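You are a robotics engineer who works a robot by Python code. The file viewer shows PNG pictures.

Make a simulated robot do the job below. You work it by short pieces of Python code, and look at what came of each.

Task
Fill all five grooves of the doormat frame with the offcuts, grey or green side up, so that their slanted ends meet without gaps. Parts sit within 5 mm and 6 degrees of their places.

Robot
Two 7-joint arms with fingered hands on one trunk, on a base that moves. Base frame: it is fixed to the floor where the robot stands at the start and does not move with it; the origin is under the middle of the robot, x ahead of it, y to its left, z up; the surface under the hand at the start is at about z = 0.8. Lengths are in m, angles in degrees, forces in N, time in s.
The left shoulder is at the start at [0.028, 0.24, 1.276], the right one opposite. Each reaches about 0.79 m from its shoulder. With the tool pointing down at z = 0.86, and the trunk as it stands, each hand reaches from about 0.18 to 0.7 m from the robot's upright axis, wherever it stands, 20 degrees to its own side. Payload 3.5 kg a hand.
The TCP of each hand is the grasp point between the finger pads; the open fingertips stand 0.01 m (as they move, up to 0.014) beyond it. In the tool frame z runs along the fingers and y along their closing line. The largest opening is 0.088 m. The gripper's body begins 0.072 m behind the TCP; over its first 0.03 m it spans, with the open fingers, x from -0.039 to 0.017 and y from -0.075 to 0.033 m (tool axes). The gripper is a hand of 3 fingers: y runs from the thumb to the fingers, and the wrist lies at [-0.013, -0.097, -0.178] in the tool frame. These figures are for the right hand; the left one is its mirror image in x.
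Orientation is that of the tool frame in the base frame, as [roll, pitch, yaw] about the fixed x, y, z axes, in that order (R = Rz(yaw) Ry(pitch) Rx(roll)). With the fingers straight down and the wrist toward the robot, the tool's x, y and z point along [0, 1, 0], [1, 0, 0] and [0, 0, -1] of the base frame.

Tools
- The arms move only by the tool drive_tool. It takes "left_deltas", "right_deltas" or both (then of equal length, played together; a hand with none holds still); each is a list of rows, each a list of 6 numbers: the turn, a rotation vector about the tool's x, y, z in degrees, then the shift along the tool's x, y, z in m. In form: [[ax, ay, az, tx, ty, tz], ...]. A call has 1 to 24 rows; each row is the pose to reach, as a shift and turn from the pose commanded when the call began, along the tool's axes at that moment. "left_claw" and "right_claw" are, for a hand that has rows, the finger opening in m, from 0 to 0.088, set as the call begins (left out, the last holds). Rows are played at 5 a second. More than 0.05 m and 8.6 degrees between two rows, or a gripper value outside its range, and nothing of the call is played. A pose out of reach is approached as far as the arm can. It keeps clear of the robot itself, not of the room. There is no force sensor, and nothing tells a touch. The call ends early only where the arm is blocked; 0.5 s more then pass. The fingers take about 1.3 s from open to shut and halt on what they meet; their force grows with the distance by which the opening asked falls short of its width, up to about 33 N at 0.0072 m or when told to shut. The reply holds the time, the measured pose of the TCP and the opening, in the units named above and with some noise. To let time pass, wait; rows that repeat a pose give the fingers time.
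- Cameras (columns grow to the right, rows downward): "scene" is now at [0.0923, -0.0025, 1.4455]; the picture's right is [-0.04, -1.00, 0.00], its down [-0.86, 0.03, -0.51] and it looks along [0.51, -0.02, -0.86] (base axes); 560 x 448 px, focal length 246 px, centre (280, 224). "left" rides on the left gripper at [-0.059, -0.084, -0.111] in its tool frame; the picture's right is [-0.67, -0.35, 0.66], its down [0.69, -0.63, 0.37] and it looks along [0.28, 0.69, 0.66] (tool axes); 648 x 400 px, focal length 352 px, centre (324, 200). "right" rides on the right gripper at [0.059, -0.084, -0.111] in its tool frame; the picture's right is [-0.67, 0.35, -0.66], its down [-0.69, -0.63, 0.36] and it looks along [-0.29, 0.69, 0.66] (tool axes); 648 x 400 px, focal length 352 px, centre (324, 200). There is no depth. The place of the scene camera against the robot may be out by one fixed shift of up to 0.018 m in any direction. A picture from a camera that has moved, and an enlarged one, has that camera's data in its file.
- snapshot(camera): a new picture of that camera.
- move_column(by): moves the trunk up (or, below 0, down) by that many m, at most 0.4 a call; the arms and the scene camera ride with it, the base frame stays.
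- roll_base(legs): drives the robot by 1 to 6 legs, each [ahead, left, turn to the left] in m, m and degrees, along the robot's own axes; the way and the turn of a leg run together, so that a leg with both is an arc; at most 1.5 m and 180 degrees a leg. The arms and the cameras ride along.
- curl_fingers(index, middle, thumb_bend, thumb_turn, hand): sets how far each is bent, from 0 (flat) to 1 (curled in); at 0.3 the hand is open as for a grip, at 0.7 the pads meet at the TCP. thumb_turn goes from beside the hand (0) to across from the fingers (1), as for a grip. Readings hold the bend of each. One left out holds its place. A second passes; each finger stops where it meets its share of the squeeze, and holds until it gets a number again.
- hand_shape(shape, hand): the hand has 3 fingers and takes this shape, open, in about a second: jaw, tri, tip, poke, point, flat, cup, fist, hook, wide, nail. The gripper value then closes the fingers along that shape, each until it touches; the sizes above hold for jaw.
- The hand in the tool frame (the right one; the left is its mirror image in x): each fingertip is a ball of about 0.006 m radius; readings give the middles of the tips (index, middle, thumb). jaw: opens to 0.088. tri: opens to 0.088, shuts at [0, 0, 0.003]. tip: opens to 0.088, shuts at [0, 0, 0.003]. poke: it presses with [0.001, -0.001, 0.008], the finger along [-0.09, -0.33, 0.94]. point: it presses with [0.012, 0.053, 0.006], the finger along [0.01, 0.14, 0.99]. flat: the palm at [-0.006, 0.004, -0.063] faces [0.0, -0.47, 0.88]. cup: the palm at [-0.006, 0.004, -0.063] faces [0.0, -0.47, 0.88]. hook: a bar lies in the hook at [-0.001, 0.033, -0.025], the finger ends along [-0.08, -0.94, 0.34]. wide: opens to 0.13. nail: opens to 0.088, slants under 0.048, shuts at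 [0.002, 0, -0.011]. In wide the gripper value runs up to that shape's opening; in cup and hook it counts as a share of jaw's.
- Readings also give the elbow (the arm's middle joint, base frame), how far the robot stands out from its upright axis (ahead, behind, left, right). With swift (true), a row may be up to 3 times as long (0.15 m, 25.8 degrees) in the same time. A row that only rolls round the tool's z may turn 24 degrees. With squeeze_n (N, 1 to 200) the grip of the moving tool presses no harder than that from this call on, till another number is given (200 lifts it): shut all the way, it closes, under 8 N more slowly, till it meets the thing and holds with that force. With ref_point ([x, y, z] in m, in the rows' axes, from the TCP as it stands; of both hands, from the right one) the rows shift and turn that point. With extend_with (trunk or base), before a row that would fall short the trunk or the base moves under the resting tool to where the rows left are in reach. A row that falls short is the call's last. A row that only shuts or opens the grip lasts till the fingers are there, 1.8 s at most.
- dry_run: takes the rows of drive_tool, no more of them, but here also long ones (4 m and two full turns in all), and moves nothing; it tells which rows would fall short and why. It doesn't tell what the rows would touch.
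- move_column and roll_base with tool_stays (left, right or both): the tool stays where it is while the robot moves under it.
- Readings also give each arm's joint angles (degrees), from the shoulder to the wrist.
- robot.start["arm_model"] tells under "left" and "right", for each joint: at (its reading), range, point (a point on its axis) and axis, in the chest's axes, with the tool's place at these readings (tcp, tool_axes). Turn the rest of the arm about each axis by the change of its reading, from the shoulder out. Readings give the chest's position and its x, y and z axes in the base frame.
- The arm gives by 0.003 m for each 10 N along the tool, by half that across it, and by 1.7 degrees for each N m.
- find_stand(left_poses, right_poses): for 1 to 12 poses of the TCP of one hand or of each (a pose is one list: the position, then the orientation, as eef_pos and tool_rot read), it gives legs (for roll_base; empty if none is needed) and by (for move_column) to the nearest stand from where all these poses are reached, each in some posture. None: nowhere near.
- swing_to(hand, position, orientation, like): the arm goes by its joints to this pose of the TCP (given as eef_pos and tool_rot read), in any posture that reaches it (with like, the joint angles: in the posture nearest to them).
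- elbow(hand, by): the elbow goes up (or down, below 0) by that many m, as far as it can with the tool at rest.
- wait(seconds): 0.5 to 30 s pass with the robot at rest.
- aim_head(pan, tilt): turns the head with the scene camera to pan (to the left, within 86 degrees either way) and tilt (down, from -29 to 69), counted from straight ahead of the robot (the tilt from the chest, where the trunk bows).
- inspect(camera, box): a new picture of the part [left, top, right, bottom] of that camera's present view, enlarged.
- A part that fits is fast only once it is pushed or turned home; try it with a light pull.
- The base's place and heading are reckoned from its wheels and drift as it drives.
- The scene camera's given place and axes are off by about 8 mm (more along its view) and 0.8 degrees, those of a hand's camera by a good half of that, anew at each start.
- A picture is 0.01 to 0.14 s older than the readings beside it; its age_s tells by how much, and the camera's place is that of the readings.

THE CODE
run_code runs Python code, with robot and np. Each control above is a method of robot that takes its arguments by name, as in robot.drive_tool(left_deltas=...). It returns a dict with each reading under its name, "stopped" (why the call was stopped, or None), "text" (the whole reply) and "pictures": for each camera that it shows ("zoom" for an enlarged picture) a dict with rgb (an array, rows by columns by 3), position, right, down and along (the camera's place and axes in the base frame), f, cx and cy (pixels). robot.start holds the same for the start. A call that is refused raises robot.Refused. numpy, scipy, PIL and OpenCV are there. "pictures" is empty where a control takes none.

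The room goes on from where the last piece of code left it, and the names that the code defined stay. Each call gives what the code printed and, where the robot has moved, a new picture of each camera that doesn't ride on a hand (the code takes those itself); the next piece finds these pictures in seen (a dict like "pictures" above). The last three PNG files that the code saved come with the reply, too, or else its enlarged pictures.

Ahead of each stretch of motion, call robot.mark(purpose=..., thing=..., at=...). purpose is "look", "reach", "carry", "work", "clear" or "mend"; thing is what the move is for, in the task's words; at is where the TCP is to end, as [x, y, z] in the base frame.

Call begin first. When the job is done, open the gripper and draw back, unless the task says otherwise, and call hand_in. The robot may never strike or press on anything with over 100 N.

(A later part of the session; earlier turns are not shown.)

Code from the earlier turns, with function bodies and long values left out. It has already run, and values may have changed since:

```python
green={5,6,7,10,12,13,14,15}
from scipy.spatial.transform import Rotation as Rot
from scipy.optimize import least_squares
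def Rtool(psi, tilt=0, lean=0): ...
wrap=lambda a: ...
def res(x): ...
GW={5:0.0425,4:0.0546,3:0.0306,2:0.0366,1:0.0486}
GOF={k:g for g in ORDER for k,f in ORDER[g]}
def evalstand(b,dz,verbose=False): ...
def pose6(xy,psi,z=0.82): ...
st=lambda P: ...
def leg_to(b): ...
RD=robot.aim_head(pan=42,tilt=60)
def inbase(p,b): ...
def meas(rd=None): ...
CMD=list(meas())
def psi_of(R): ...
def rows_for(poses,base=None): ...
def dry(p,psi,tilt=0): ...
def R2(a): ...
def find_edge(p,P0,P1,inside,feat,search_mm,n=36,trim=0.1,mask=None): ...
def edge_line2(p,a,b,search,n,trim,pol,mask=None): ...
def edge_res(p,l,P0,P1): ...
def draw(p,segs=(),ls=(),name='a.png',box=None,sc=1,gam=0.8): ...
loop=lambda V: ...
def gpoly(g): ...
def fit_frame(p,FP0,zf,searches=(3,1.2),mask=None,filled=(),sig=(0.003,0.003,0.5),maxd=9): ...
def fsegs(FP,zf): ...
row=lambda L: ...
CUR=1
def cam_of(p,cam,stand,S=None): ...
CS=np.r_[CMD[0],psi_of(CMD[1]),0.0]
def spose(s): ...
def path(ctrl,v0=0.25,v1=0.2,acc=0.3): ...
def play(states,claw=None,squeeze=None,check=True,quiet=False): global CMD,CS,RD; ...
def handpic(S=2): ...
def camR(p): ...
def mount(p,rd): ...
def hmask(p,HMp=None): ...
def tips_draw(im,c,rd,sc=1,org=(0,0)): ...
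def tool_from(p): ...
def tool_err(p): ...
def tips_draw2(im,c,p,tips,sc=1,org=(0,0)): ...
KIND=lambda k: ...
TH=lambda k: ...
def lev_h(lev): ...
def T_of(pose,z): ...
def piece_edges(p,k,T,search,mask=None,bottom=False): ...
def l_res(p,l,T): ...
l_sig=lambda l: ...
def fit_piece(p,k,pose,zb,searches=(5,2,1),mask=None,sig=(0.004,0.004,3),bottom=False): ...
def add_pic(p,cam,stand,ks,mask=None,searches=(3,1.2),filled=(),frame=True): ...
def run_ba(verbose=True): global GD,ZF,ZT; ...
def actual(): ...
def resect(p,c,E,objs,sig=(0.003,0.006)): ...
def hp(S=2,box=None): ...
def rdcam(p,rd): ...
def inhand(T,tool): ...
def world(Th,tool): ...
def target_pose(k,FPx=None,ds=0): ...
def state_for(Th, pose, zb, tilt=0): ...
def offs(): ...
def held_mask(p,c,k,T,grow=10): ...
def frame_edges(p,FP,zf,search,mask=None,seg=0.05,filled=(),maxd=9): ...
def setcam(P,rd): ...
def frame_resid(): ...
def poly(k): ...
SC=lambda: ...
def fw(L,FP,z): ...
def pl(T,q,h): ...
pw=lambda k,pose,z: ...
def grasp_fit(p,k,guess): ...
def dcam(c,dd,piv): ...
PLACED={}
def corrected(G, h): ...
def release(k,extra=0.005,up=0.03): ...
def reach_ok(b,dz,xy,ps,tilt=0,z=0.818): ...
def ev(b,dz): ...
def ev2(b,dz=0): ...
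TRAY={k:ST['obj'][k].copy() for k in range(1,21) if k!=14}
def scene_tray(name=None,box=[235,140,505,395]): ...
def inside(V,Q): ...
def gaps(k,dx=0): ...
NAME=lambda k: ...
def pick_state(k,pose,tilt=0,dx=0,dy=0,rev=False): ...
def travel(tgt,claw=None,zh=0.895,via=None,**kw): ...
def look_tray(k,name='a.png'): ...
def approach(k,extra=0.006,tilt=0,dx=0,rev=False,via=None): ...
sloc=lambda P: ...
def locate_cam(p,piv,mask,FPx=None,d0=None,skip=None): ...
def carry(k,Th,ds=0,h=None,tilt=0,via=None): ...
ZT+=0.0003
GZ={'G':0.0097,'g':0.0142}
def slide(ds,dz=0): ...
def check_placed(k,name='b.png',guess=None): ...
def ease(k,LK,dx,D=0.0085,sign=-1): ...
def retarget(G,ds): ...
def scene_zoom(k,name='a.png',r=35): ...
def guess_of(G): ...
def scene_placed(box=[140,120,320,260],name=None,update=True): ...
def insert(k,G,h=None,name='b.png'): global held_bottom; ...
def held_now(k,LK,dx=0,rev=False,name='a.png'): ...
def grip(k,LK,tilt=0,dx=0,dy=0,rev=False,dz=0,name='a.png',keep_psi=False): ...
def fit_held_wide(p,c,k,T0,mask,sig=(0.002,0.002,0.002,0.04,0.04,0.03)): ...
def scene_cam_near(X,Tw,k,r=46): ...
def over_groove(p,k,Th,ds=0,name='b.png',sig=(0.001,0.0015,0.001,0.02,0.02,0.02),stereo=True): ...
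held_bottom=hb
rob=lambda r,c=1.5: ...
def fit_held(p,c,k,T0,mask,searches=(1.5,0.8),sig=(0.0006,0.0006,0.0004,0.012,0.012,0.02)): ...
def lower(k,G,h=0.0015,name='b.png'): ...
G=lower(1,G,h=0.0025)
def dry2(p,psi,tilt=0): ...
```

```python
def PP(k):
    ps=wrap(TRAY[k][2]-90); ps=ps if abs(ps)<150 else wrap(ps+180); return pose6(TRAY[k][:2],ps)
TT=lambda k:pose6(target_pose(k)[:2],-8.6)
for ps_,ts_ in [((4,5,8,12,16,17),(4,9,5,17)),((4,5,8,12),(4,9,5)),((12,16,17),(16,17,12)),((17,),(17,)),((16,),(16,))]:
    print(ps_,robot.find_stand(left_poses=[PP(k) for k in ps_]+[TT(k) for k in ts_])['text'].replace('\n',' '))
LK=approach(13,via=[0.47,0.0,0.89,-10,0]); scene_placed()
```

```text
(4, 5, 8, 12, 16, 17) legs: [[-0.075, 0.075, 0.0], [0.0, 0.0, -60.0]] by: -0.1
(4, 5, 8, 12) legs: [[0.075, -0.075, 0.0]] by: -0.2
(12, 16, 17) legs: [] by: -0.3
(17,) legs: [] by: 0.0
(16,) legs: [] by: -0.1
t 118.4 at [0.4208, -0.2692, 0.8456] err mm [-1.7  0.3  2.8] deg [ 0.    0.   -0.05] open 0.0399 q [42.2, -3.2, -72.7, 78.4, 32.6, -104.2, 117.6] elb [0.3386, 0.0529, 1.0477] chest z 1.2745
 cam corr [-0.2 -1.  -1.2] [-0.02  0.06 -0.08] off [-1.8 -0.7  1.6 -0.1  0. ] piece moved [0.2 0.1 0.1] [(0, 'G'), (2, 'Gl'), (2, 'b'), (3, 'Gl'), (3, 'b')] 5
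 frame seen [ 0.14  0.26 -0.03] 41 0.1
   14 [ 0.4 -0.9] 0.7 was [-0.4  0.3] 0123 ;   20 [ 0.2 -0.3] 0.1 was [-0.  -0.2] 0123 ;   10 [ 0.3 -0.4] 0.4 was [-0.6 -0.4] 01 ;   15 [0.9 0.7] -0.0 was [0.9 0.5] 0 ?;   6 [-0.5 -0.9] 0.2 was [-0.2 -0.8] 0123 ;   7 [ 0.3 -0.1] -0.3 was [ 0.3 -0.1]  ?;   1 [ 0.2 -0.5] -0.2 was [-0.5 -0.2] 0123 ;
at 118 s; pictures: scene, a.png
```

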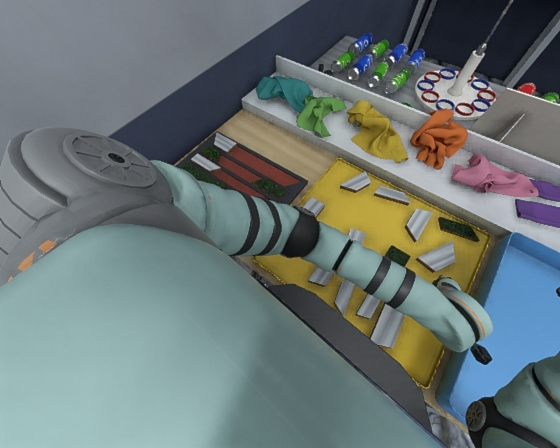

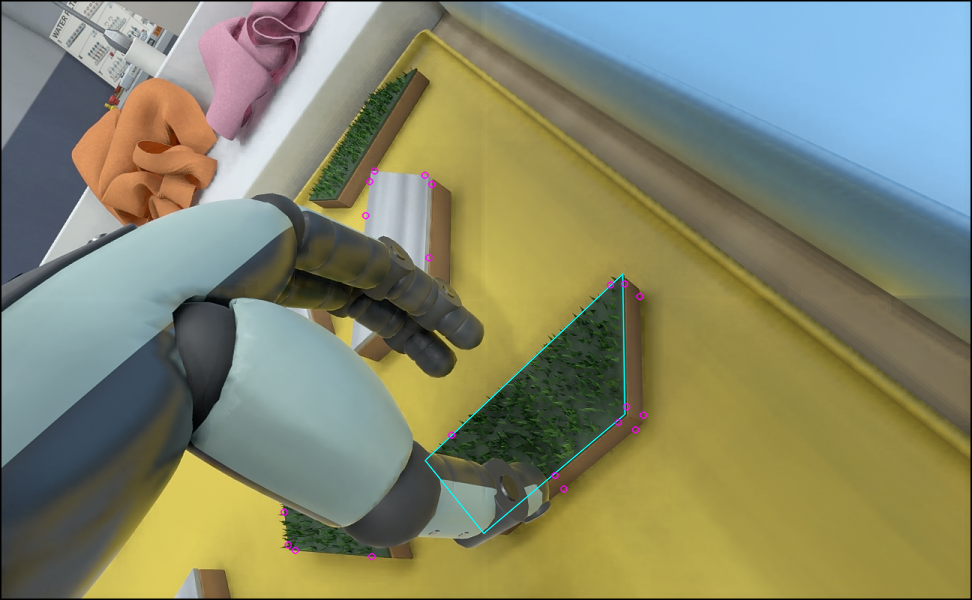

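```python
print(RD['left_fingertips'])
Th=grip(13,LK)
G=carry(13,Th,ds=0.0,via=[0.48,0.0,0.90,-10,0])
```

```text
[[-0.0057, 0.0268, 0.0039], [0.0105, 0.0271, 0.0031], [0.0, -0.0274, 0.0028]]
t 120.4 at [0.4223, -0.2693, 0.8167] err mm [-2.  -0.6  1.5] deg [ 0.    0.   -0.23] open 0.0308 q [47.6, -2.8, -81.1, 72.7, 35.9, -97.0, 122.9] elb [0.3562, 0.0451, 1.0651] chest z 1.2745
 zc -0.6 in hand mm [ 0.4 -0.9  8.5] yaw 0.51 [0.05 0.01 0.04] [(0, 'G', [0.32, 0.38]), (2, 'Gl', [-0.02, 0.03]), (3, 'Gl', [0.01, -0.01])]
t 125.0 at [0.5651, 0.3204, 0.8336] err mm [-1.5 -1.   2.8] deg [0.13 0.18 0.07] open 0.0309 q [25.0, 84.4, -72.3, 95.2, 16.6, -19.7, 91.7] elb [0.3059, 0.4325, 1.2327] chest z 1.2749
 cam corr mm [ 1.8  0.9 -0.7] [0.06 0.11 0.01] sd [0.06 0.11 0.14] edges 22 ends [(1, 3)] medr 0.58 nb [(20, 0, 0.2), (20, 1, 0.3), (20, 2, 0.1), (20, 3, 0.4), (6, 1, 0.3), (6, 2, 0.1), (6, 3, 0.7)]
 slip mm [-0.09 -0.47 -0.04] deg [-0.23 -0.01 -0.17] sd [0.27 0.44 0.67] [(0, 'G', 0.43), (2, 'Gl', 0.0), (3, 'Gl', -0.0), (2, 'b', -0.03), (3, 'b', -0.01)] scene ([(3, 'Gl', 0.05)], array([-0.5, -0.1]))
 piece-target(0.0): along -0.82 across -0.60 mm, underside above rib 9.31 mm, yaw -0.09, tilt [ 0.17 -0.01] off [ 0.3 -0.2  2.1]
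at 125 s; pictures: scene, a.png, b.png
```

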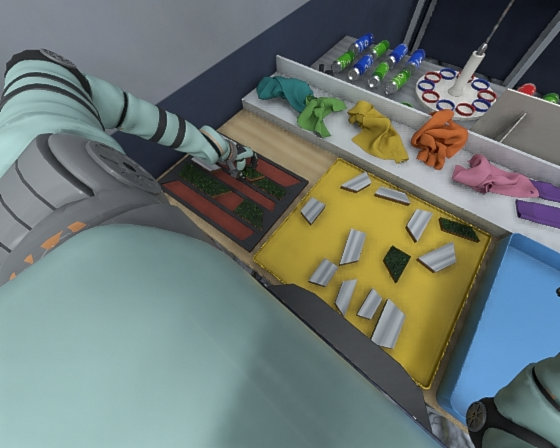

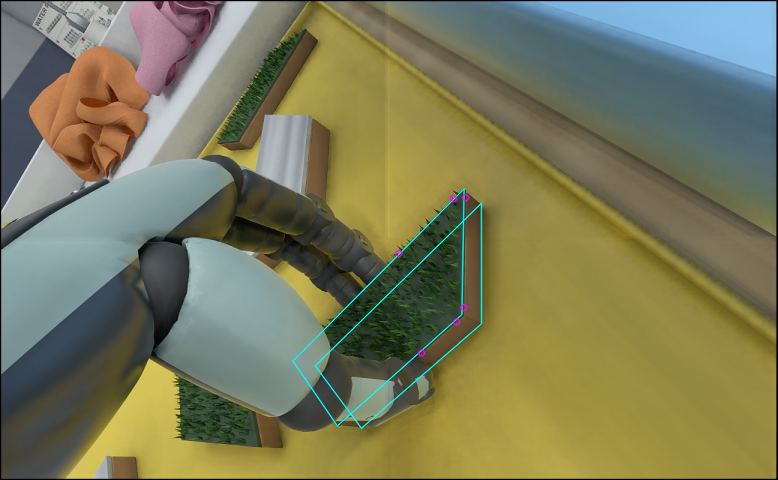

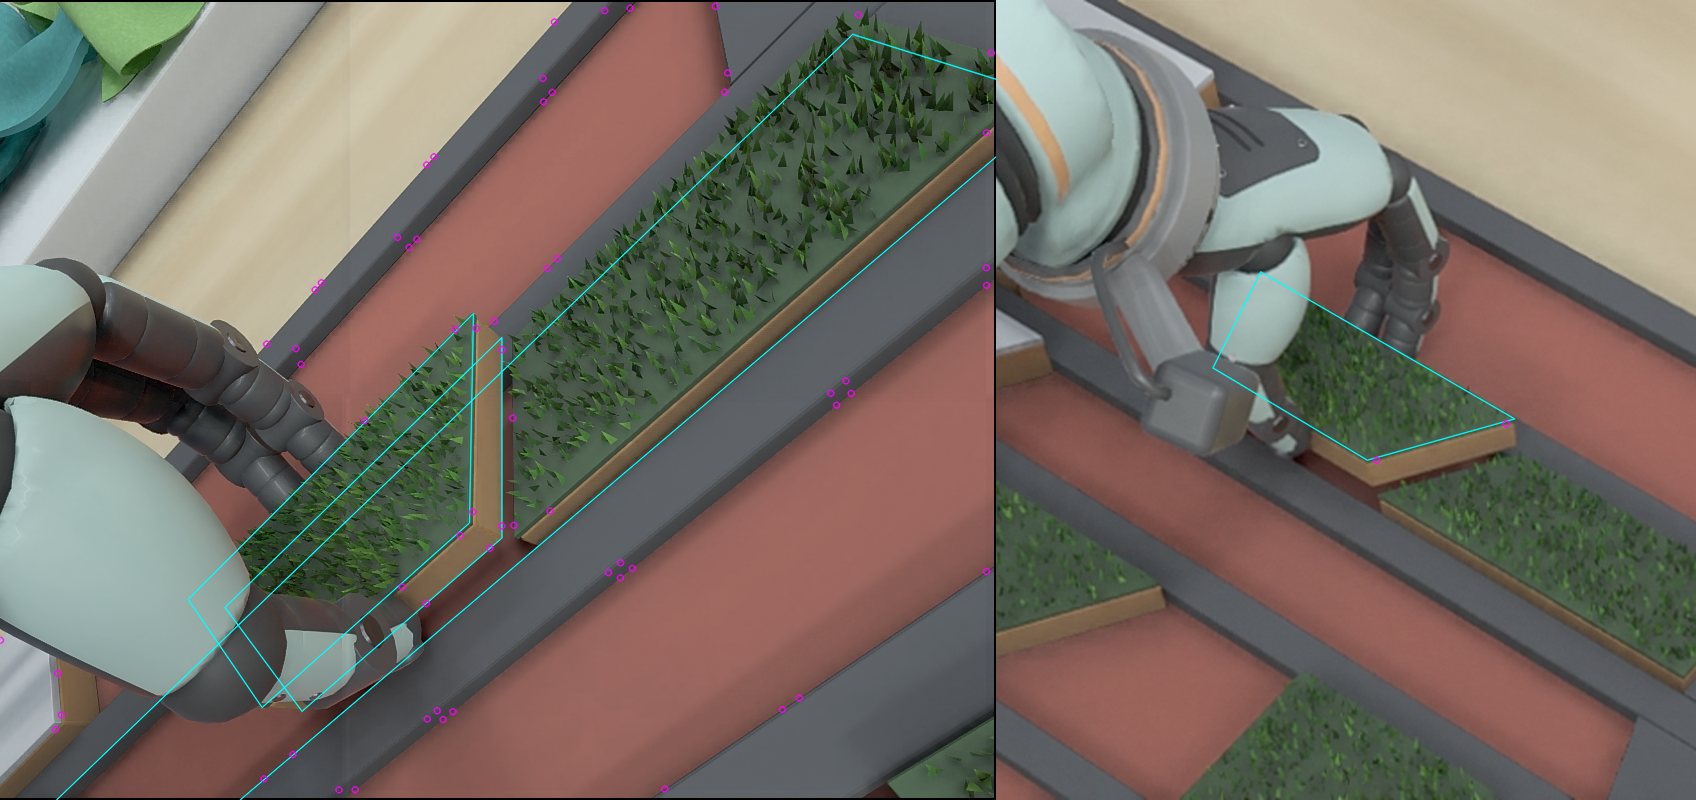

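```python
G2=insert(13,retarget(G,-0.0003),h=-0.0025)
```

```text
cam corr mm [ 0.2  0.1 -0.5] [ 0.01  0.11 -0.  ] sd [0.07 0.11 0.14] edges 22 ends [(1, 3)] medr 0.47 nb [(20, 0, 0.2), (20, 1, 0.4), (20, 2, 0.2), (20, 3, 0.4), (6, 2, 0.1)]
 slip mm [-0.19  0.13  0.2 ] deg [-0.08  0.31 -0.16] sd [0.35 0.54 0.72] [(0, 'G', 0.29), (2, 'Gl', 0.0), (3, 'Gl', 0.0)] scene ([(3, 'Gl', -0.02)], array([-0.5, -0.1]))
 piece-target(0.0): along -0.75 across 0.68 mm, underside above rib -1.23 mm, yaw -0.26, tilt [-0.19 -0.1 ] off [-0.2 -0.3  3.2]
at 126 s; pictures: scene, b.png
```

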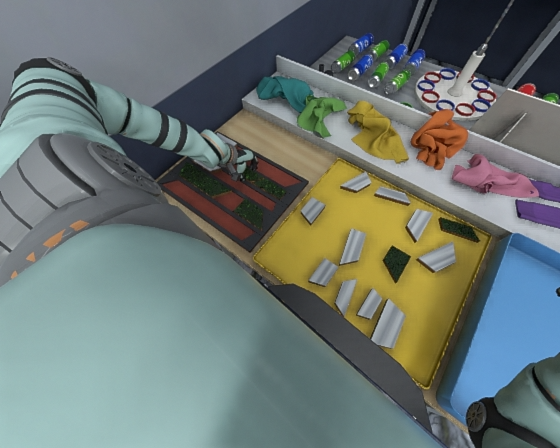

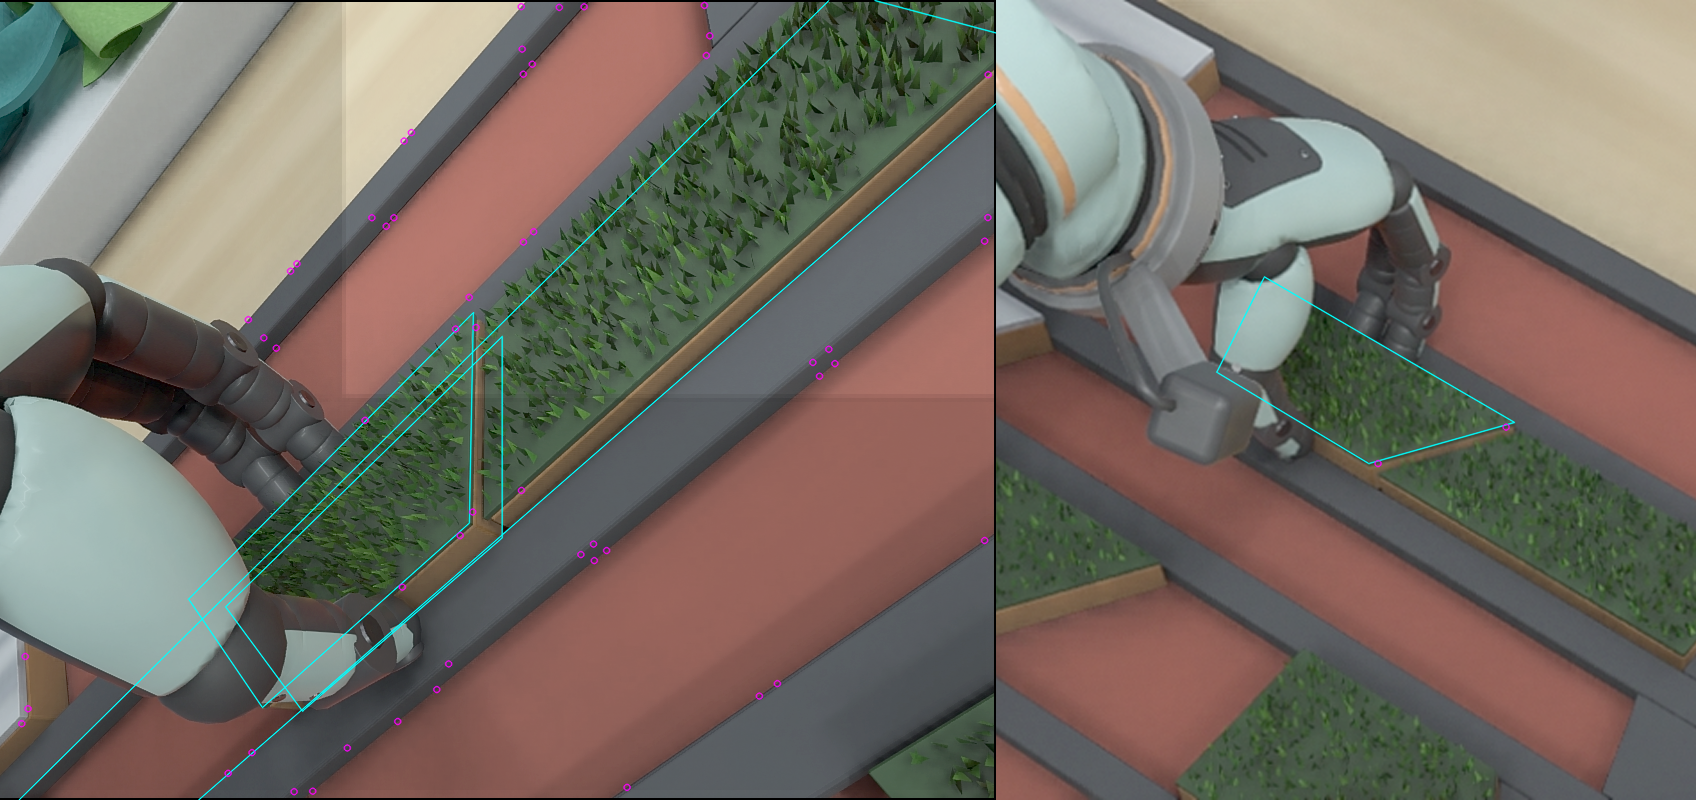

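```python
release(13,extra=0.005); _=check_placed(13,'c.png',guess=guess_of(G2)); scene_zoom(13,'a.png',40)
print([(dx,gaps(19,dx/1000)) for dx in (-25,-20,-15,-10,0)]); print([(dx,gaps(18,dx/1000)) for dx in (-10,0,10)])
```

```text
t 128.5 at [0.5636, 0.3212, 0.8497] err mm [-2.4 -0.8  0.7] deg [0.13 0.18 0.09] open 0.0425 q [26.2, 87.3, -72.7, 98.3, 19.2, -20.3, 90.7] elb [0.3034, 0.4358, 1.252] chest z 1.2749
 cam corr mm [2.3 0.7 0.5] [ 0.05  0.1  -0.06] sd [0.05 0.13 0.15] edges 23 ends [(1, 3)] medr 0.41 nb [(20, 0, 0.1), (20, 1, 0.2), (20, 2, 0.1), (20, 3, 0.3), (6, 1, 0.0), (6, 2, 0.1), (6, 3, 0.6)]
 PLACED 13 along/across mm [0.34 0.42] dz 0.19 yaw -0.02 [(0, 'G', [0.25, 0.17]), (2, 'Gl', [0.02, 0.04]), (3, 'Gl', [-0.02, 0.01])]
[(-25, [(40, None), (40, None)]), (-20, [(27, 18), (40, None)]), (-15, [(18, 18), (40, None)]), (-10, [(18, 18), (40, None)]), (0, [(17, 18), (40, None)])]
[(-10, [(31, 17), (15, 19)]), (0, [(33, 17), (14, 19)]), (10, [(35, 17), (13, 19)])]
at 128 s; pictures: scene, c.png, a.png
```

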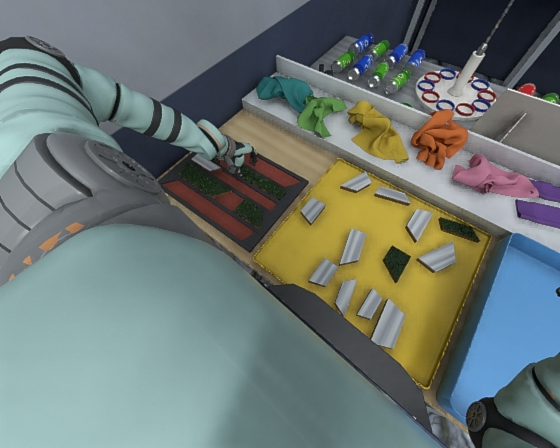

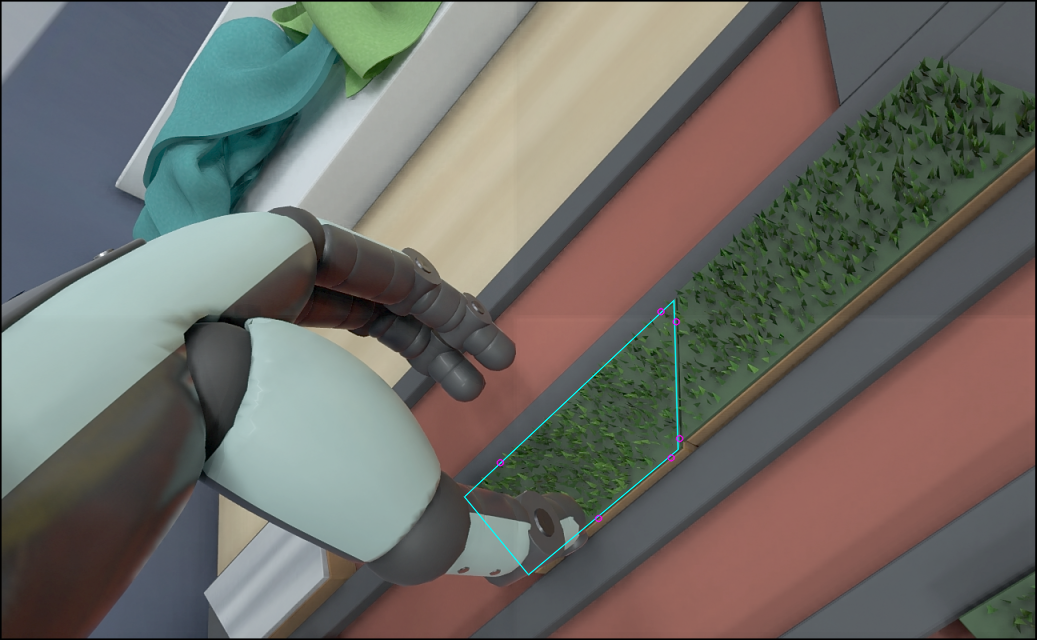

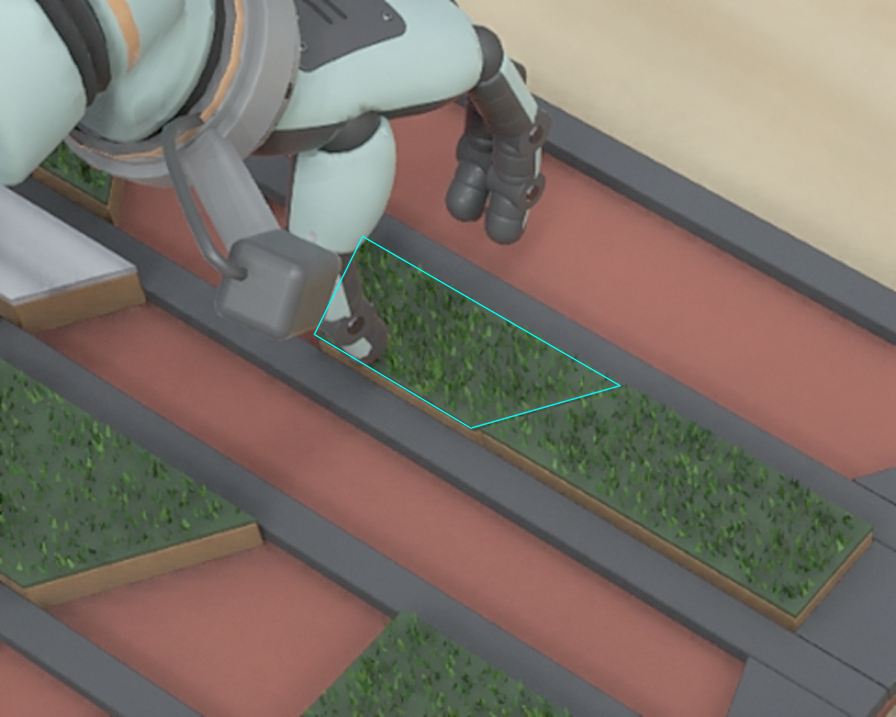

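```python
def ease(k,LK,dx,D=0.0085,sign=-1):
    xk,off,d=LK; S=lambda dy,z:pick_state(k,xk,0,dx,sign*dy+0.0003)-off+[0,0,z-GZ[KIND(k)],0,0]
    zt=TH(k)+0.0062
    play([S(0.0015,zt+0.012),S(0.0016,zt+0.005),S(0.0016,zt+0.001),S(0.0017,zt),S(0.005,zt),S(D+0.001,zt),S(D+0.0026,zt),S(D+0.0015,zt),S(D-0.0003,zt)])
    y=Rtool(wrap(xk[2]-90))[:2,1]; TRAY[k]=xk+np.r_[sign*D*y,0]
    p=hp(); TRAY[k]=fit_piece(cam_of(p,1,CUR),k,TRAY[k],ZT,(4,2,1),hmask(p))[0]
    return look_tray(k)
PLACED[13]=target_pose(13,ds=-0.0003)
LK=approach(18,extra=0.004,dx=-0.002,via=[0.47,0.03,0.89,-75,0])
LK=ease(18,LK,-0.002,D=0.0075); TRAY[18]=LK[0]
print((LK[0][:2]-(CMD[0]+LK[1][:3])[:2])@CMD[1][:2,:2]*1e3,gaps(18),RD['left_fingertips'])
```

```text
t 132.6 at [0.35, -0.1535, 0.8503] err mm [-1.4  0.2  2.5] deg [ 0.1  -0.02  0.04] open 0.0354 q [68.5, 31.1, -106.1, 109.5, 42.2, -32.3, 42.6] elb [0.4671, 0.1676, 1.1785] chest z 1.274
 cam corr [-0.6 -0.8 -0.9] [ 0.04 -0.09  0.09] off [-2.  -0.6  1.6  0.1  0. ] piece moved [-0.3 -0.  -0.2] [(0, 'g'), (2, 'gl'), (2, 'b'), (3, 'g')] 8
t 134.9 at [0.3525, -0.146, 0.8305] err mm [-1.4  0.2  2.2] deg [-0.08  0.12 -0.08] open 0.0354 q [66.3, 31.1, -107.3, 106.8, 40.4, -29.4, 40.1] elb [0.4622, 0.1733, 1.1676] chest z 1.274
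 cam corr [-0.8  0.9 -0.5] [ 0.13 -0.08  0.09] off [-2.2  1.   1.7  0.   0. ] piece moved [-0.6 -0.3  0.2] [(2, 'b'), (3, 'g')] 8
[1.10504489 1.6140294 ] [(26, 17), (21, 19)] [[-0.0049, 0.0229, 0.0028], [0.0079, 0.0244, 0.0031], [-0.0003, -0.0245, 0.0027]]
at 135 s; pictures: scene, a.png
```

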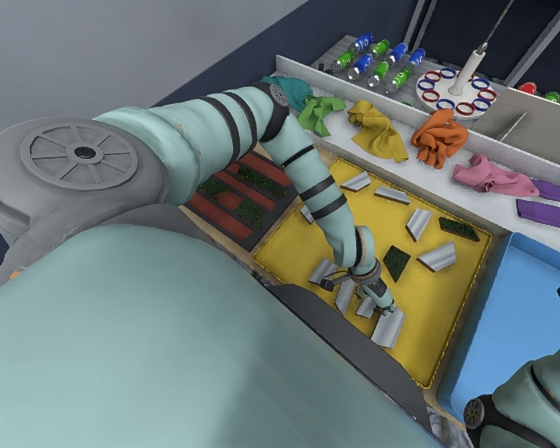

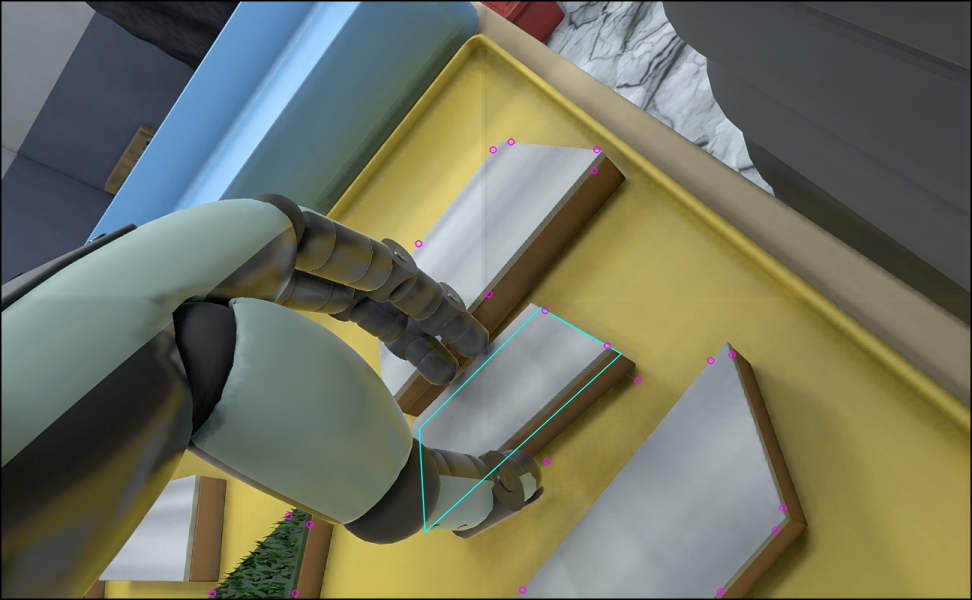

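```python
def refind(k,p=None,rng=(-0.006,-0.004,-0.002,0,0.002)):
    p=p or hp(); c=cam_of(p,1,CUR); y=Rtool(wrap(TRAY[k][2]-90))[:2,1]; best=None
    for t in rng:
        x,ls,rms=fit_piece(c,k,TRAY[k]-np.r_[t*y,0],ZT,(2.5,1.2),hmask(p),bottom=True)
        sc=sum(l['n'] for l in ls if l['lev']!='b' and abs(l_res(c,l,T_of(x,ZT))).max()<0.5)
        if best is None or sc>best[0]: best=(sc,x)
    TRAY[k]=best[1]; return best
print(refind(18)); LK=look_tray(18); TRAY[18]=LK[0]
print((LK[0][:2]-(CMD[0]+LK[1][:3])[:2])@CMD[1][:2,:2]*1e3,gaps(18))
```

```text
(73, array([ 0.35405251, -0.15219312, -9.16224683]))
 cam corr [-0.9  0.7 -0.6] [ 0.19 -0.12  0.08] off [-2.2  0.9  1.6  0.   0. ] piece moved [-0.9  1.3  0.1] [(0, 'g'), (2, 'gl'), (2, 'b'), (3, 'g')] 8
[2.46415999 5.29550255] [(30, 17), (17, 19)]
at 135 s; pictures: a.png
```

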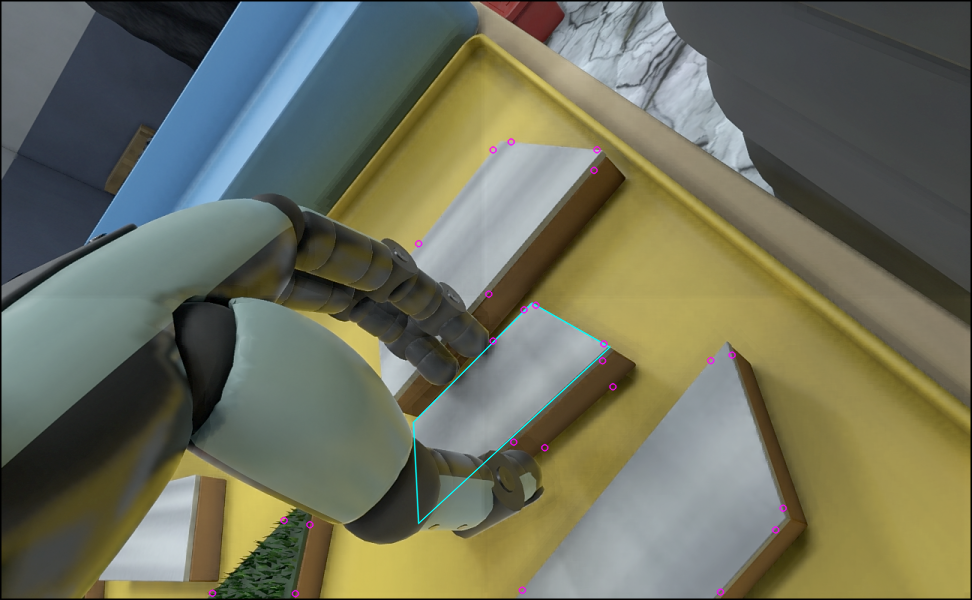

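```python
k=18; xk,off,d=LK
S=lambda dy,z:pick_state(k,xk,0,-0.002,dy+0.0003)-off+[0,0,z-GZ['g'],0,0]
robot.mark(purpose='mend',thing='grey offcut',at=[float(v) for v in pick_state(k,xk)[:3]])
play([S(-0.0053,0.0255),S(-0.0015,0.0255),S(-0.0012,0.0215),S(-0.0012,0.0192),S(-0.004,0.0192),S(-0.0075,0.0192),S(-0.005,0.0192)])
TRAY[k]=xk+np.r_[-0.004*Rtool(xk[2]-90)[:2,1],0]; refind(k,rng=(-0.003,-0.0015,0,0.002)); LK=look_tray(18); TRAY[18]=LK[0]
print((LK[0][:2]-(CMD[0]+LK[1][:3])[:2])@CMD[1][:2,:2]*1e3,gaps(18))
```

```text
t 136.6 at [0.3529, -0.1459, 0.8272] err mm [-1.2  0.9  2. ] deg [-0.08  0.11 -0.01] open 0.0354 q [65.3, 31.1, -106.6, 106.4, 40.0, -30.1, 40.7] elb [0.4582, 0.1741, 1.1625] chest z 1.274
 cam corr [-0.8  0.  -0.2] [ 0.11 -0.09  0.09] off [-2.   0.9  1.8  0.1  0. ] piece moved [-0.8 -0.   0.2] [(0, 'g'), (2, 'gl'), (3, 'g')] 8
[1.94584918 2.11068507] [(27, 17), (20, 19)]
at 137 s; pictures: scene, a.png
```

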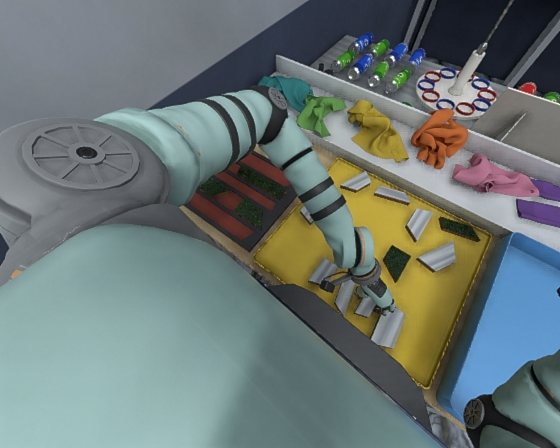

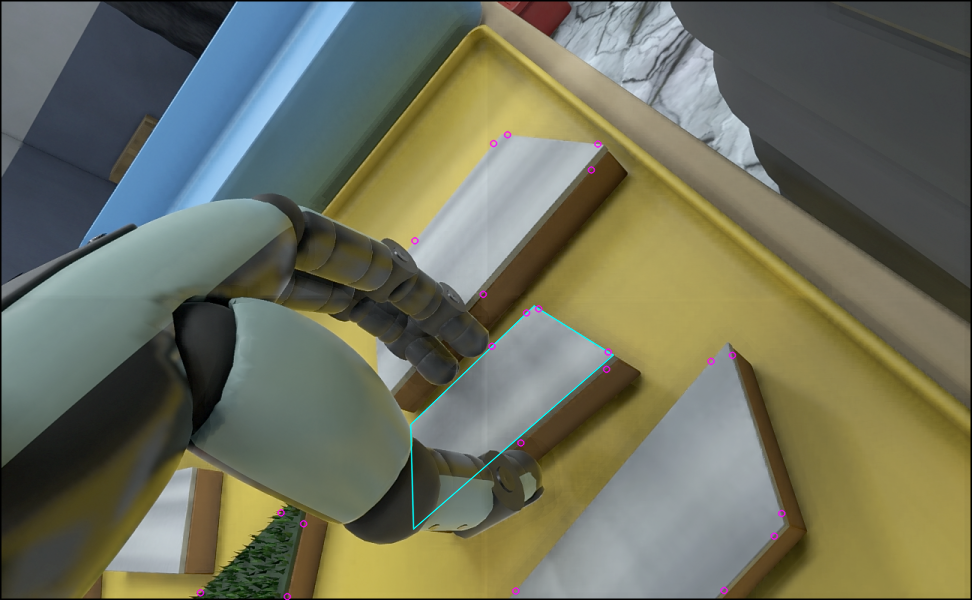

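```python
Th=grip(18,LK,dx=-0.001,dy=-0.0017,dz=0.0003)
G=carry(18,Th,ds=0.0,h=0.008)
```

```text
t 138.6 at [0.3557, -0.1465, 0.8212] err mm [0.7 1.2 1. ] deg [0.03 0.2  0.11] open 0.0266 q [65.3, 30.5, -107.3, 105.0, 40.1, -28.8, 39.6] elb [0.458, 0.1734, 1.1594] chest z 1.274
 zc 0.4 in hand mm [ 1.5  0.9 14.8] yaw -0.76 [ 0.4  -0.64 -0.87] [(0, 'g', [-0.75, -0.7]), (2, 'gl', [-0.05, -0.1]), (3, 'g', [-0.06, 0.07])]
t 142.8 at [0.5006, 0.2224, 0.8391] err mm [-0.7 -1.3  2.5] deg [-0.31 -0.06  0.02] open 0.0246 q [25.4, 82.4, -76.4, 116.9, 11.2, -47.3, 112.4] elb [0.3081, 0.427, 1.2237] chest z 1.2756
 cam corr mm [-0.1  1.1 -0.8] [ 0.07 -0.04 -0.13] sd [0.19 0.17 0.29] edges 15 ends [(1, 3)] medr 0.3 nb [(6, 3, 0.1), (7, 3, -0.0), (13, 1, 0.2), (13, 2, 0.4)]
 slip mm [-0.83  1.79  0.87] deg [-1.64  0.41 -0.64] sd [0.17 0.36 0.39] [(0, 'g', 0.01), (2, 'gl', 0.01), (3, 'g', 0.0), (2, 'b', 0.03)] scene ([(3, 'gl', -0.03)], array([-0.5, -0. ]))
 piece-target(0.0): along -1.82 across 2.76 mm, underside above rib 9.28 mm, yaw -0.75, tilt [-0.32 -0.88] off [-0.8 -0.1  1.7]
at 143 s; pictures: scene, a.png, b.png
```

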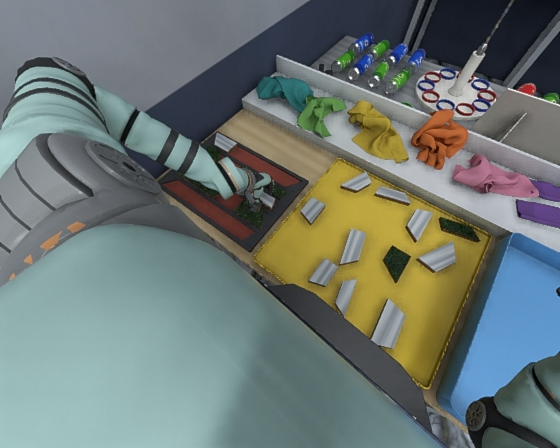

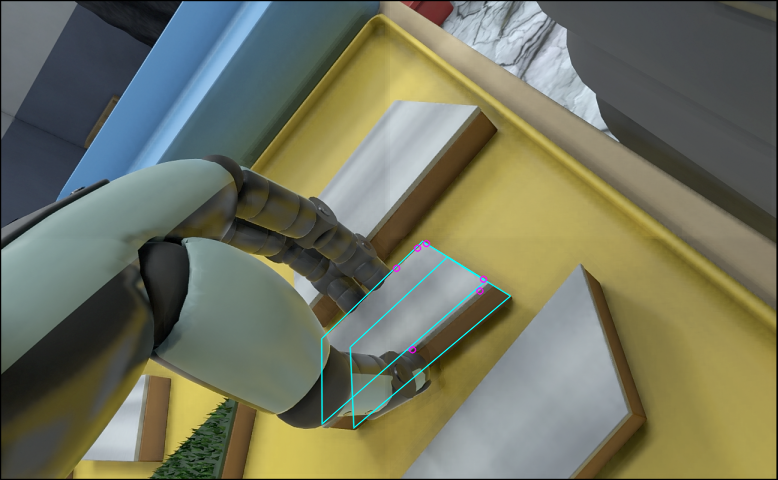

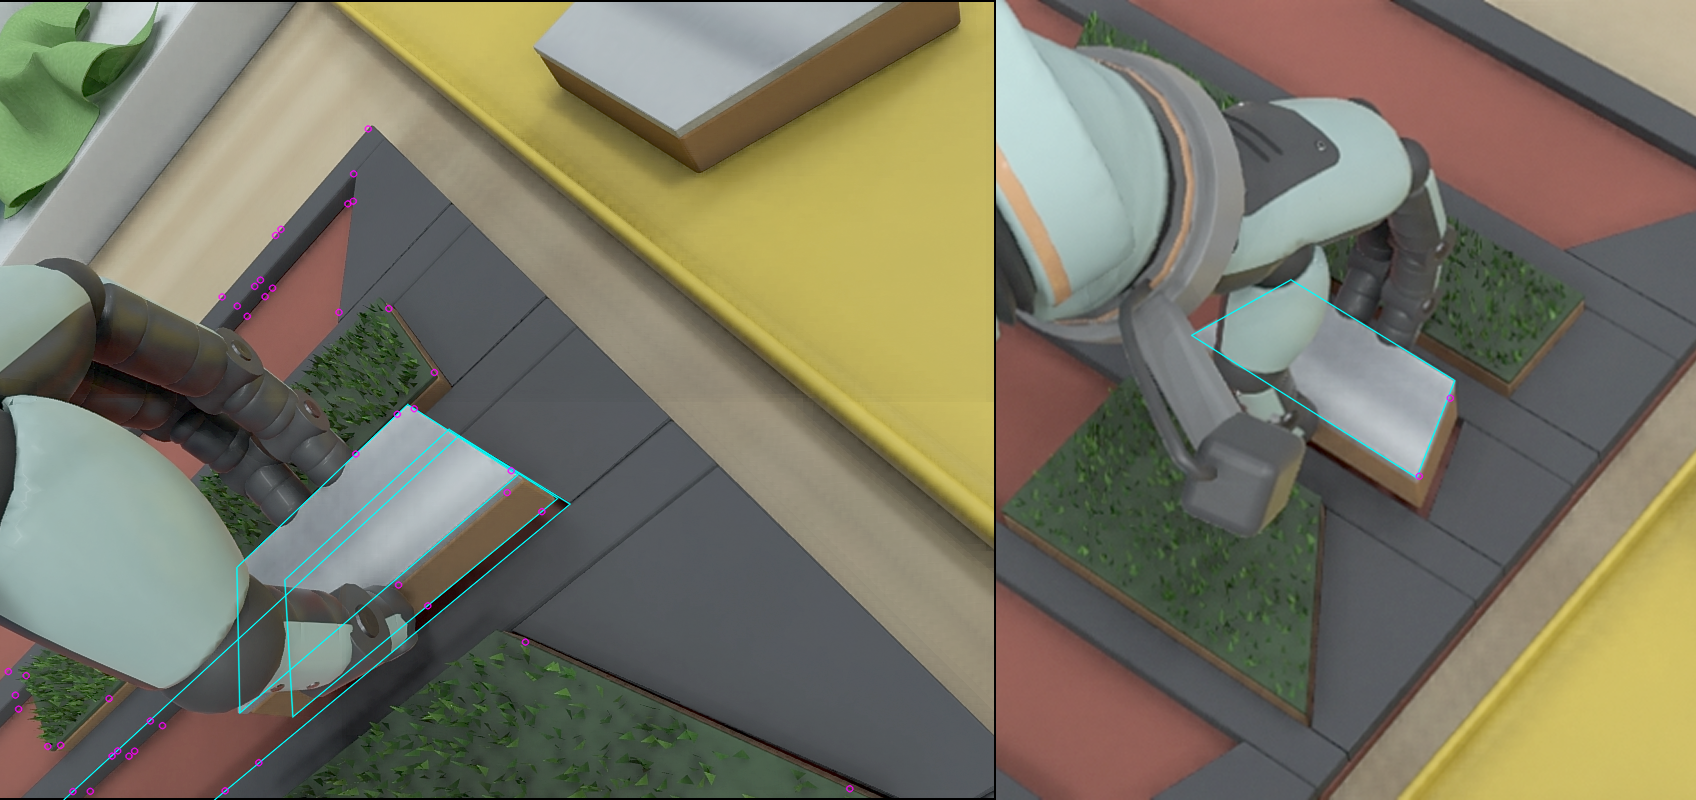

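```python
def held_now(k,LK,dx=0,rev=False,name='a.png'):
    xk,off,d=LK; p=hp(); pp,R=p['tool']; c=cam_of(p,1,CUR)
    zc=0.5*(CMD[0][2]+off[2]-pp[2])+0.5*d[2]
    x0=np.r_[pp[:2]-dx*Rtool(CS[3])[:2,0],CS[3]+90-(180 if rev else 0)]; x=x0; zb=ZT-zc
    for se in (4,2,1):
        ls=piece_edges(c,k,T_of(x,zb),se,hmask(p))
        sg=lambda l:1.5 if len(l['lev'])==1 and l['i'] in(0,2) else (0.4 if len(l['lev'])==1 else 0.1)
        f=lambda v:np.r_[rob(np.concatenate([l_res(c,l,T_of(v,zb))/sg(l) for l in ls])),(v-x0)/[.003,.003,2]]
        x=least_squares(f,x,x_scale=[1e-3,1e-3,1]).x
    T=T_of(x,zb); Th=inhand(T,p['tool']); print(' in hand mm',np.round(Th[0]*1e3,1),'yaw',round(wrap(x[2]-psi_of(R)-90),2),[(l['i'],l['lev'],np.round(l_res(c,l,T).mean(),2).item()) for l in ls])
    if name: draw(c,loop(pl(T,poly(k),TH(k)))+loop(pl(T,poly(k),0)),ls,name,gam=0.7,sc=0.6)
    assert -0.011<RD['left_opening']-GW[GOF[k]]<0 and len(ls)>=2,'grip'
    return Th
G=lower(18,retarget(G,0.0002),h=0.0018)
```

```text
cam corr mm [ 0.7  0.8 -1.3] [-0.05 -0.01 -0.02] sd [0.15 0.04 0.21] edges 20 ends [(1, 3), (0, 3), (0, 3), (0, 3), (0, 3), (0, 3)] medr 0.47 nb [(6, 2, 0.3), (6, 3, -0.1), (7, 3, 0.2), (13, 1, 0.2), (13, 2, 0.5)]
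 slip mm [-0.06  0.18  0.2 ] deg [0.13 0.03 0.03] sd [0.17 0.34 0.39] [(0, 'g', -0.0), (2, 'gl', 0.0), (3, 'g', 0.01), (2, 'b', -0.03)] scene ([(3, 'gl', -0.1)], array([-0.4, -0. ]))
 piece-target(0.2): along 0.46 across 0.01 mm, underside above rib 1.09 mm, yaw -0.12, tilt [-0.27 -0.84] off [-0.6  0.3  0.8]
at 144 s; pictures: scene, b.png
```

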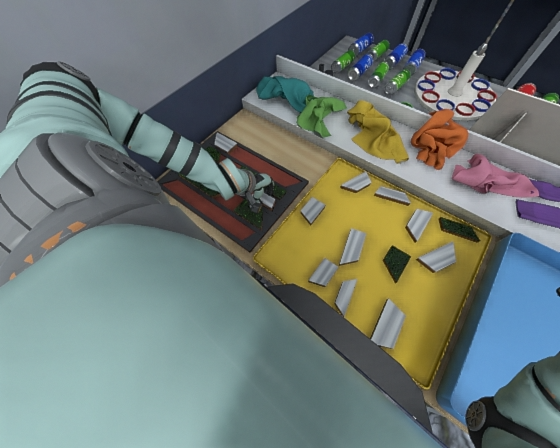

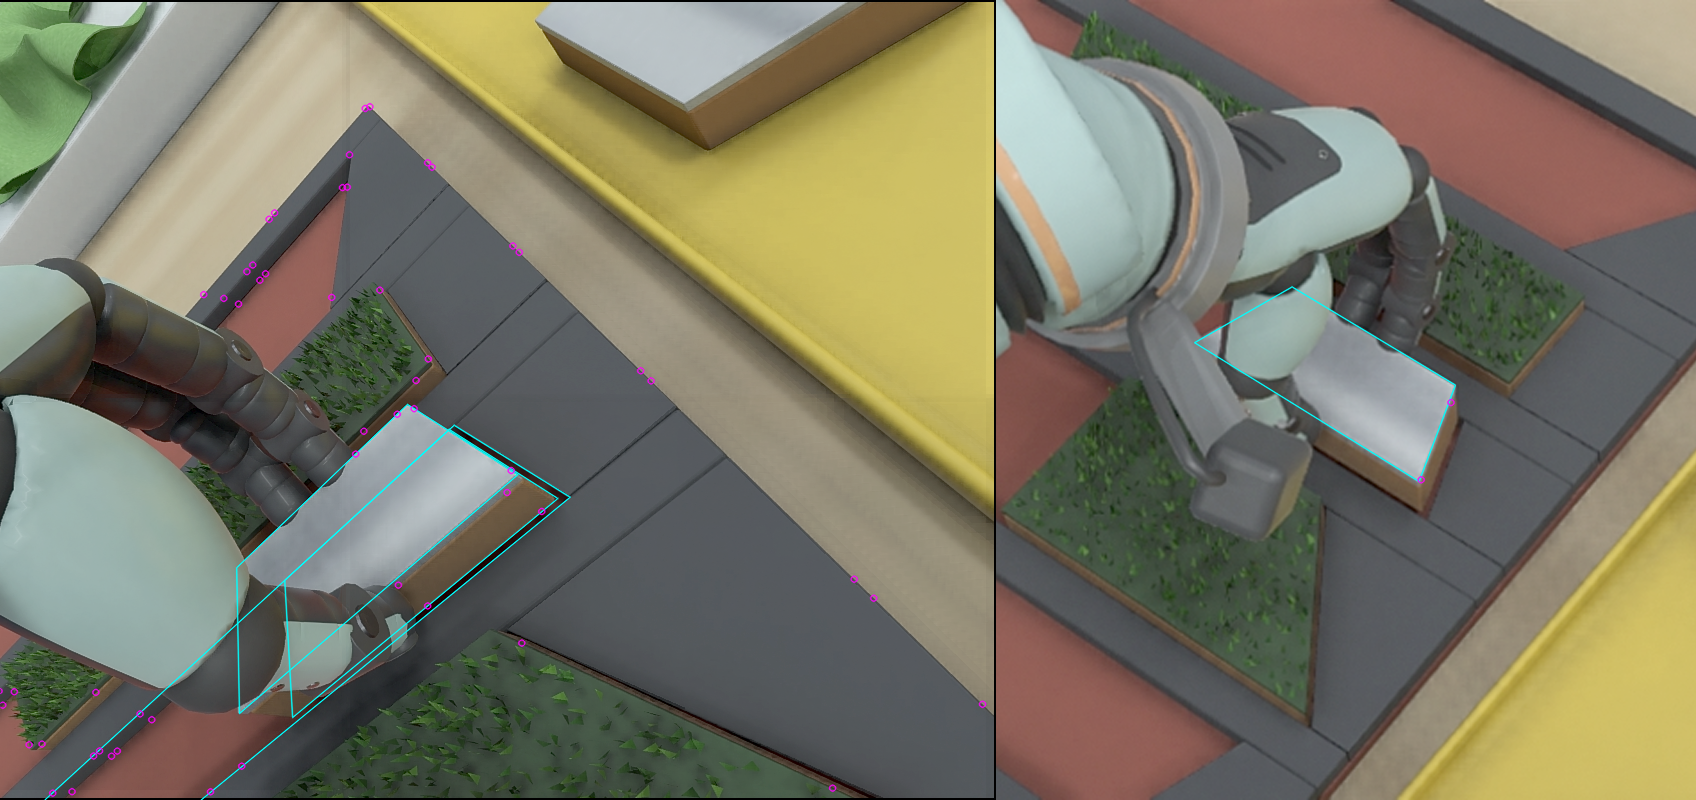

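```python
def finish(k,G,h=None,want=None,side=0,extra=None):
    if h is None: h=-0.0025 if k in green else -0.0033
    G2=insert(k,G,h=h,name='c.png')
    assert G2['err'][2]<(-0.0009 if k in green else -0.0018) and abs(G2['loc'][1])<0.0013,'not in'
    g=guess_of(G2)
    if want is not None and side*(want-G2['loc'][0])>0.0009:
        d=want-G2['loc'][0]; slide(d+side*0.0005); g[:2]+=R2(g[2])@[d,0]
    release(k,extra=extra or (0.005 if k in green else 0.003)); check_placed(k,'c.png',guess=g)
finish(18,retarget(G,0.0),want=0.0,side=-1)
LK=approach(19,via=[0.46,0.0,0.89,-75,0]); scene_placed()
Th=grip(19,LK)
G=carry(19,Th,ds=0.0003,h=0.007,via=[0.47,0.0,0.90,-70,0])
```

```text
cam corr mm [ 0.2 -0.4 -1.5] [-0.12  0.11 -0.07] sd [0.22 0.17 0.3 ] edges 15 ends [(1, 3)] medr 0.57 nb [(6, 2, 0.3), (6, 3, 0.1), (7, 3, 0.1), (13, 1, 0.2), (13, 2, 0.4)]
 slip mm [-0.07  0.22  0.21] deg [ 0.25  0.04 -0.03] sd [0.19 0.48 0.53] [(0, 'g', -0.0), (2, 'gl', -0.0), (3, 'g', 0.0)] scene ([(3, 'gl', -0.06)], array([-0.5, -0.1]))
 piece-target(0.0): along -0.25 across -0.18 mm, underside above rib -3.02 mm, yaw -0.19, tilt [-0.39 -0.48] off [-0.2  0.   0.8]
t 146.8 at [0.5018, 0.2237, 0.8574] err mm [-2.4 -0.9  2.7] deg [-0.13 -0.19 -0.34] open 0.0332 q [28.4, 85.5, -77.8, 119.9, 14.1, -47.9, 112.4] elb [0.3106, 0.4289, 1.2386] chest z 1.2745
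 cam corr mm [ 1.9  0.8 -1.1] [-0.1   0.03 -0.05] sd [0.14 0.19 0.28] edges 15 ends [(1, 3)] medr 0.28 nb [(6, 2, -0.0), (6, 3, 0.1), (7, 3, 0.1), (13, 1, 0.1), (13, 2, 0.4)]
 PLACED 18 along/across mm [ 0.32 -0.17] dz 0.2 yaw 0.08 [(0, 'g', [0.11, 0.02]), (2, 'gl', [0.06, 0.06]), (3, 'g', [0.0, -0.0])]
t 151.1 at [0.3246, -0.206, 0.8488] err mm [-3.1  0.9  1. ] deg [-0.1   0.01  0.07] open 0.0547 q [65.8, 21.4, -101.8, 105.2, 41.6, -42.8, 53.3] elb [0.4532, 0.124, 1.1526] chest z 1.2724
 cam corr [ 0.3 -1.6  0.1] [-0.07  0.04  0.  ] off [-2.8 -0.7  1.1  0.1  0. ] piece moved [-0.   0.2 -0. ] [(0, 'g'), (1, 'g'), (2, 'gl'), (2, 'b'), (3, 'g')] 0
 frame seen [ 0.3  -0.1  -0.02] 21 0.12
   14 [ 0.  -0.3] 0.3 was [ 0.  -0.3]  ?;   20 [ 0.1 -0.2] 0.0 was [ 0.1 -0.2]  ?;   10 [-0.2 -0.4] 0.3 was [-0.2 -0.4]  ?;   15 [1.  0.4] -0.1 was [0.9 0.5] 3 ?;   6 [-0.2 -1. ] 0.1 was [-0.3 -0.8] 023 ;   7 [0.5 0. ] -0.3 was [ 0.3 -0.1] 0123 ;   1 [-0.1 -0.3] -0.1 was [-0.1 -0.3]  ?;   13 [-0.3 -0. ] -0.0 was [-0.3 -0. ]  ?;   18 [ 0.8 -0.3] 0.2 was [ 0.3 -0.2] 0123 ;
t 153.6 at [0.3274, -0.2066, 0.8225] err mm [-2.6 -0.5  1.8] deg [-0.1   0.01  0.16] open 0.042 q [62.8, 20.2, -103.0, 100.4, 39.0, -39.3, 50.8] elb [0.4426, 0.1249, 1.1358] chest z 1.2724
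 in hand mm [-0.2  0.8 14.6] yaw 0.13 [(0, 'g', -0.92), (1, 'g', -0.09), (2, 'gl', -0.01), (3, 'g', -0.09)]
t 158.3 at [0.6199, 0.3137, 0.8377] err mm [-1.5 -0.3  2.3] deg [ 0.21  0.07 -0.31] open 0.0416 q [39.6, 80.2, -83.8, 86.0, 30.3, -15.9, 80.8] elb [0.3455, 0.4093, 1.2304] chest z 1.273
 cam corr mm [ 0.9  0.8 -1. ] [0.   0.02 0.04] sd [0.13 0.21 0.19] edges 11 ends [] medr 0.25 nb [(20, 0, 0.2), (20, 3, 0.0), (6, 1, 0.0), (6, 2, 0.2), (13, 3, 0.0)]
 slip mm [-0.12  1.99  0.3 ] deg [-0.15 -0.54 -0.41] sd [0.1  0.15 0.14] [(0, 'g', -0.01), (1, 'g', 0.01), (2, 'gl', 0.02), (3, 'g', 0.0), (2, 'b', -0.14)] scene ([(3, 'gl', 0.16)], array([-0.4,  0. ]))
 piece-target(0.3): along -0.26 across 2.90 mm, underside above rib 7.38 mm, yaw -0.68, tilt [0.73 0.07] off [-0.6  0.5  1.4]
at 158 s; pictures: scene, c.png, a.png, b.png
```

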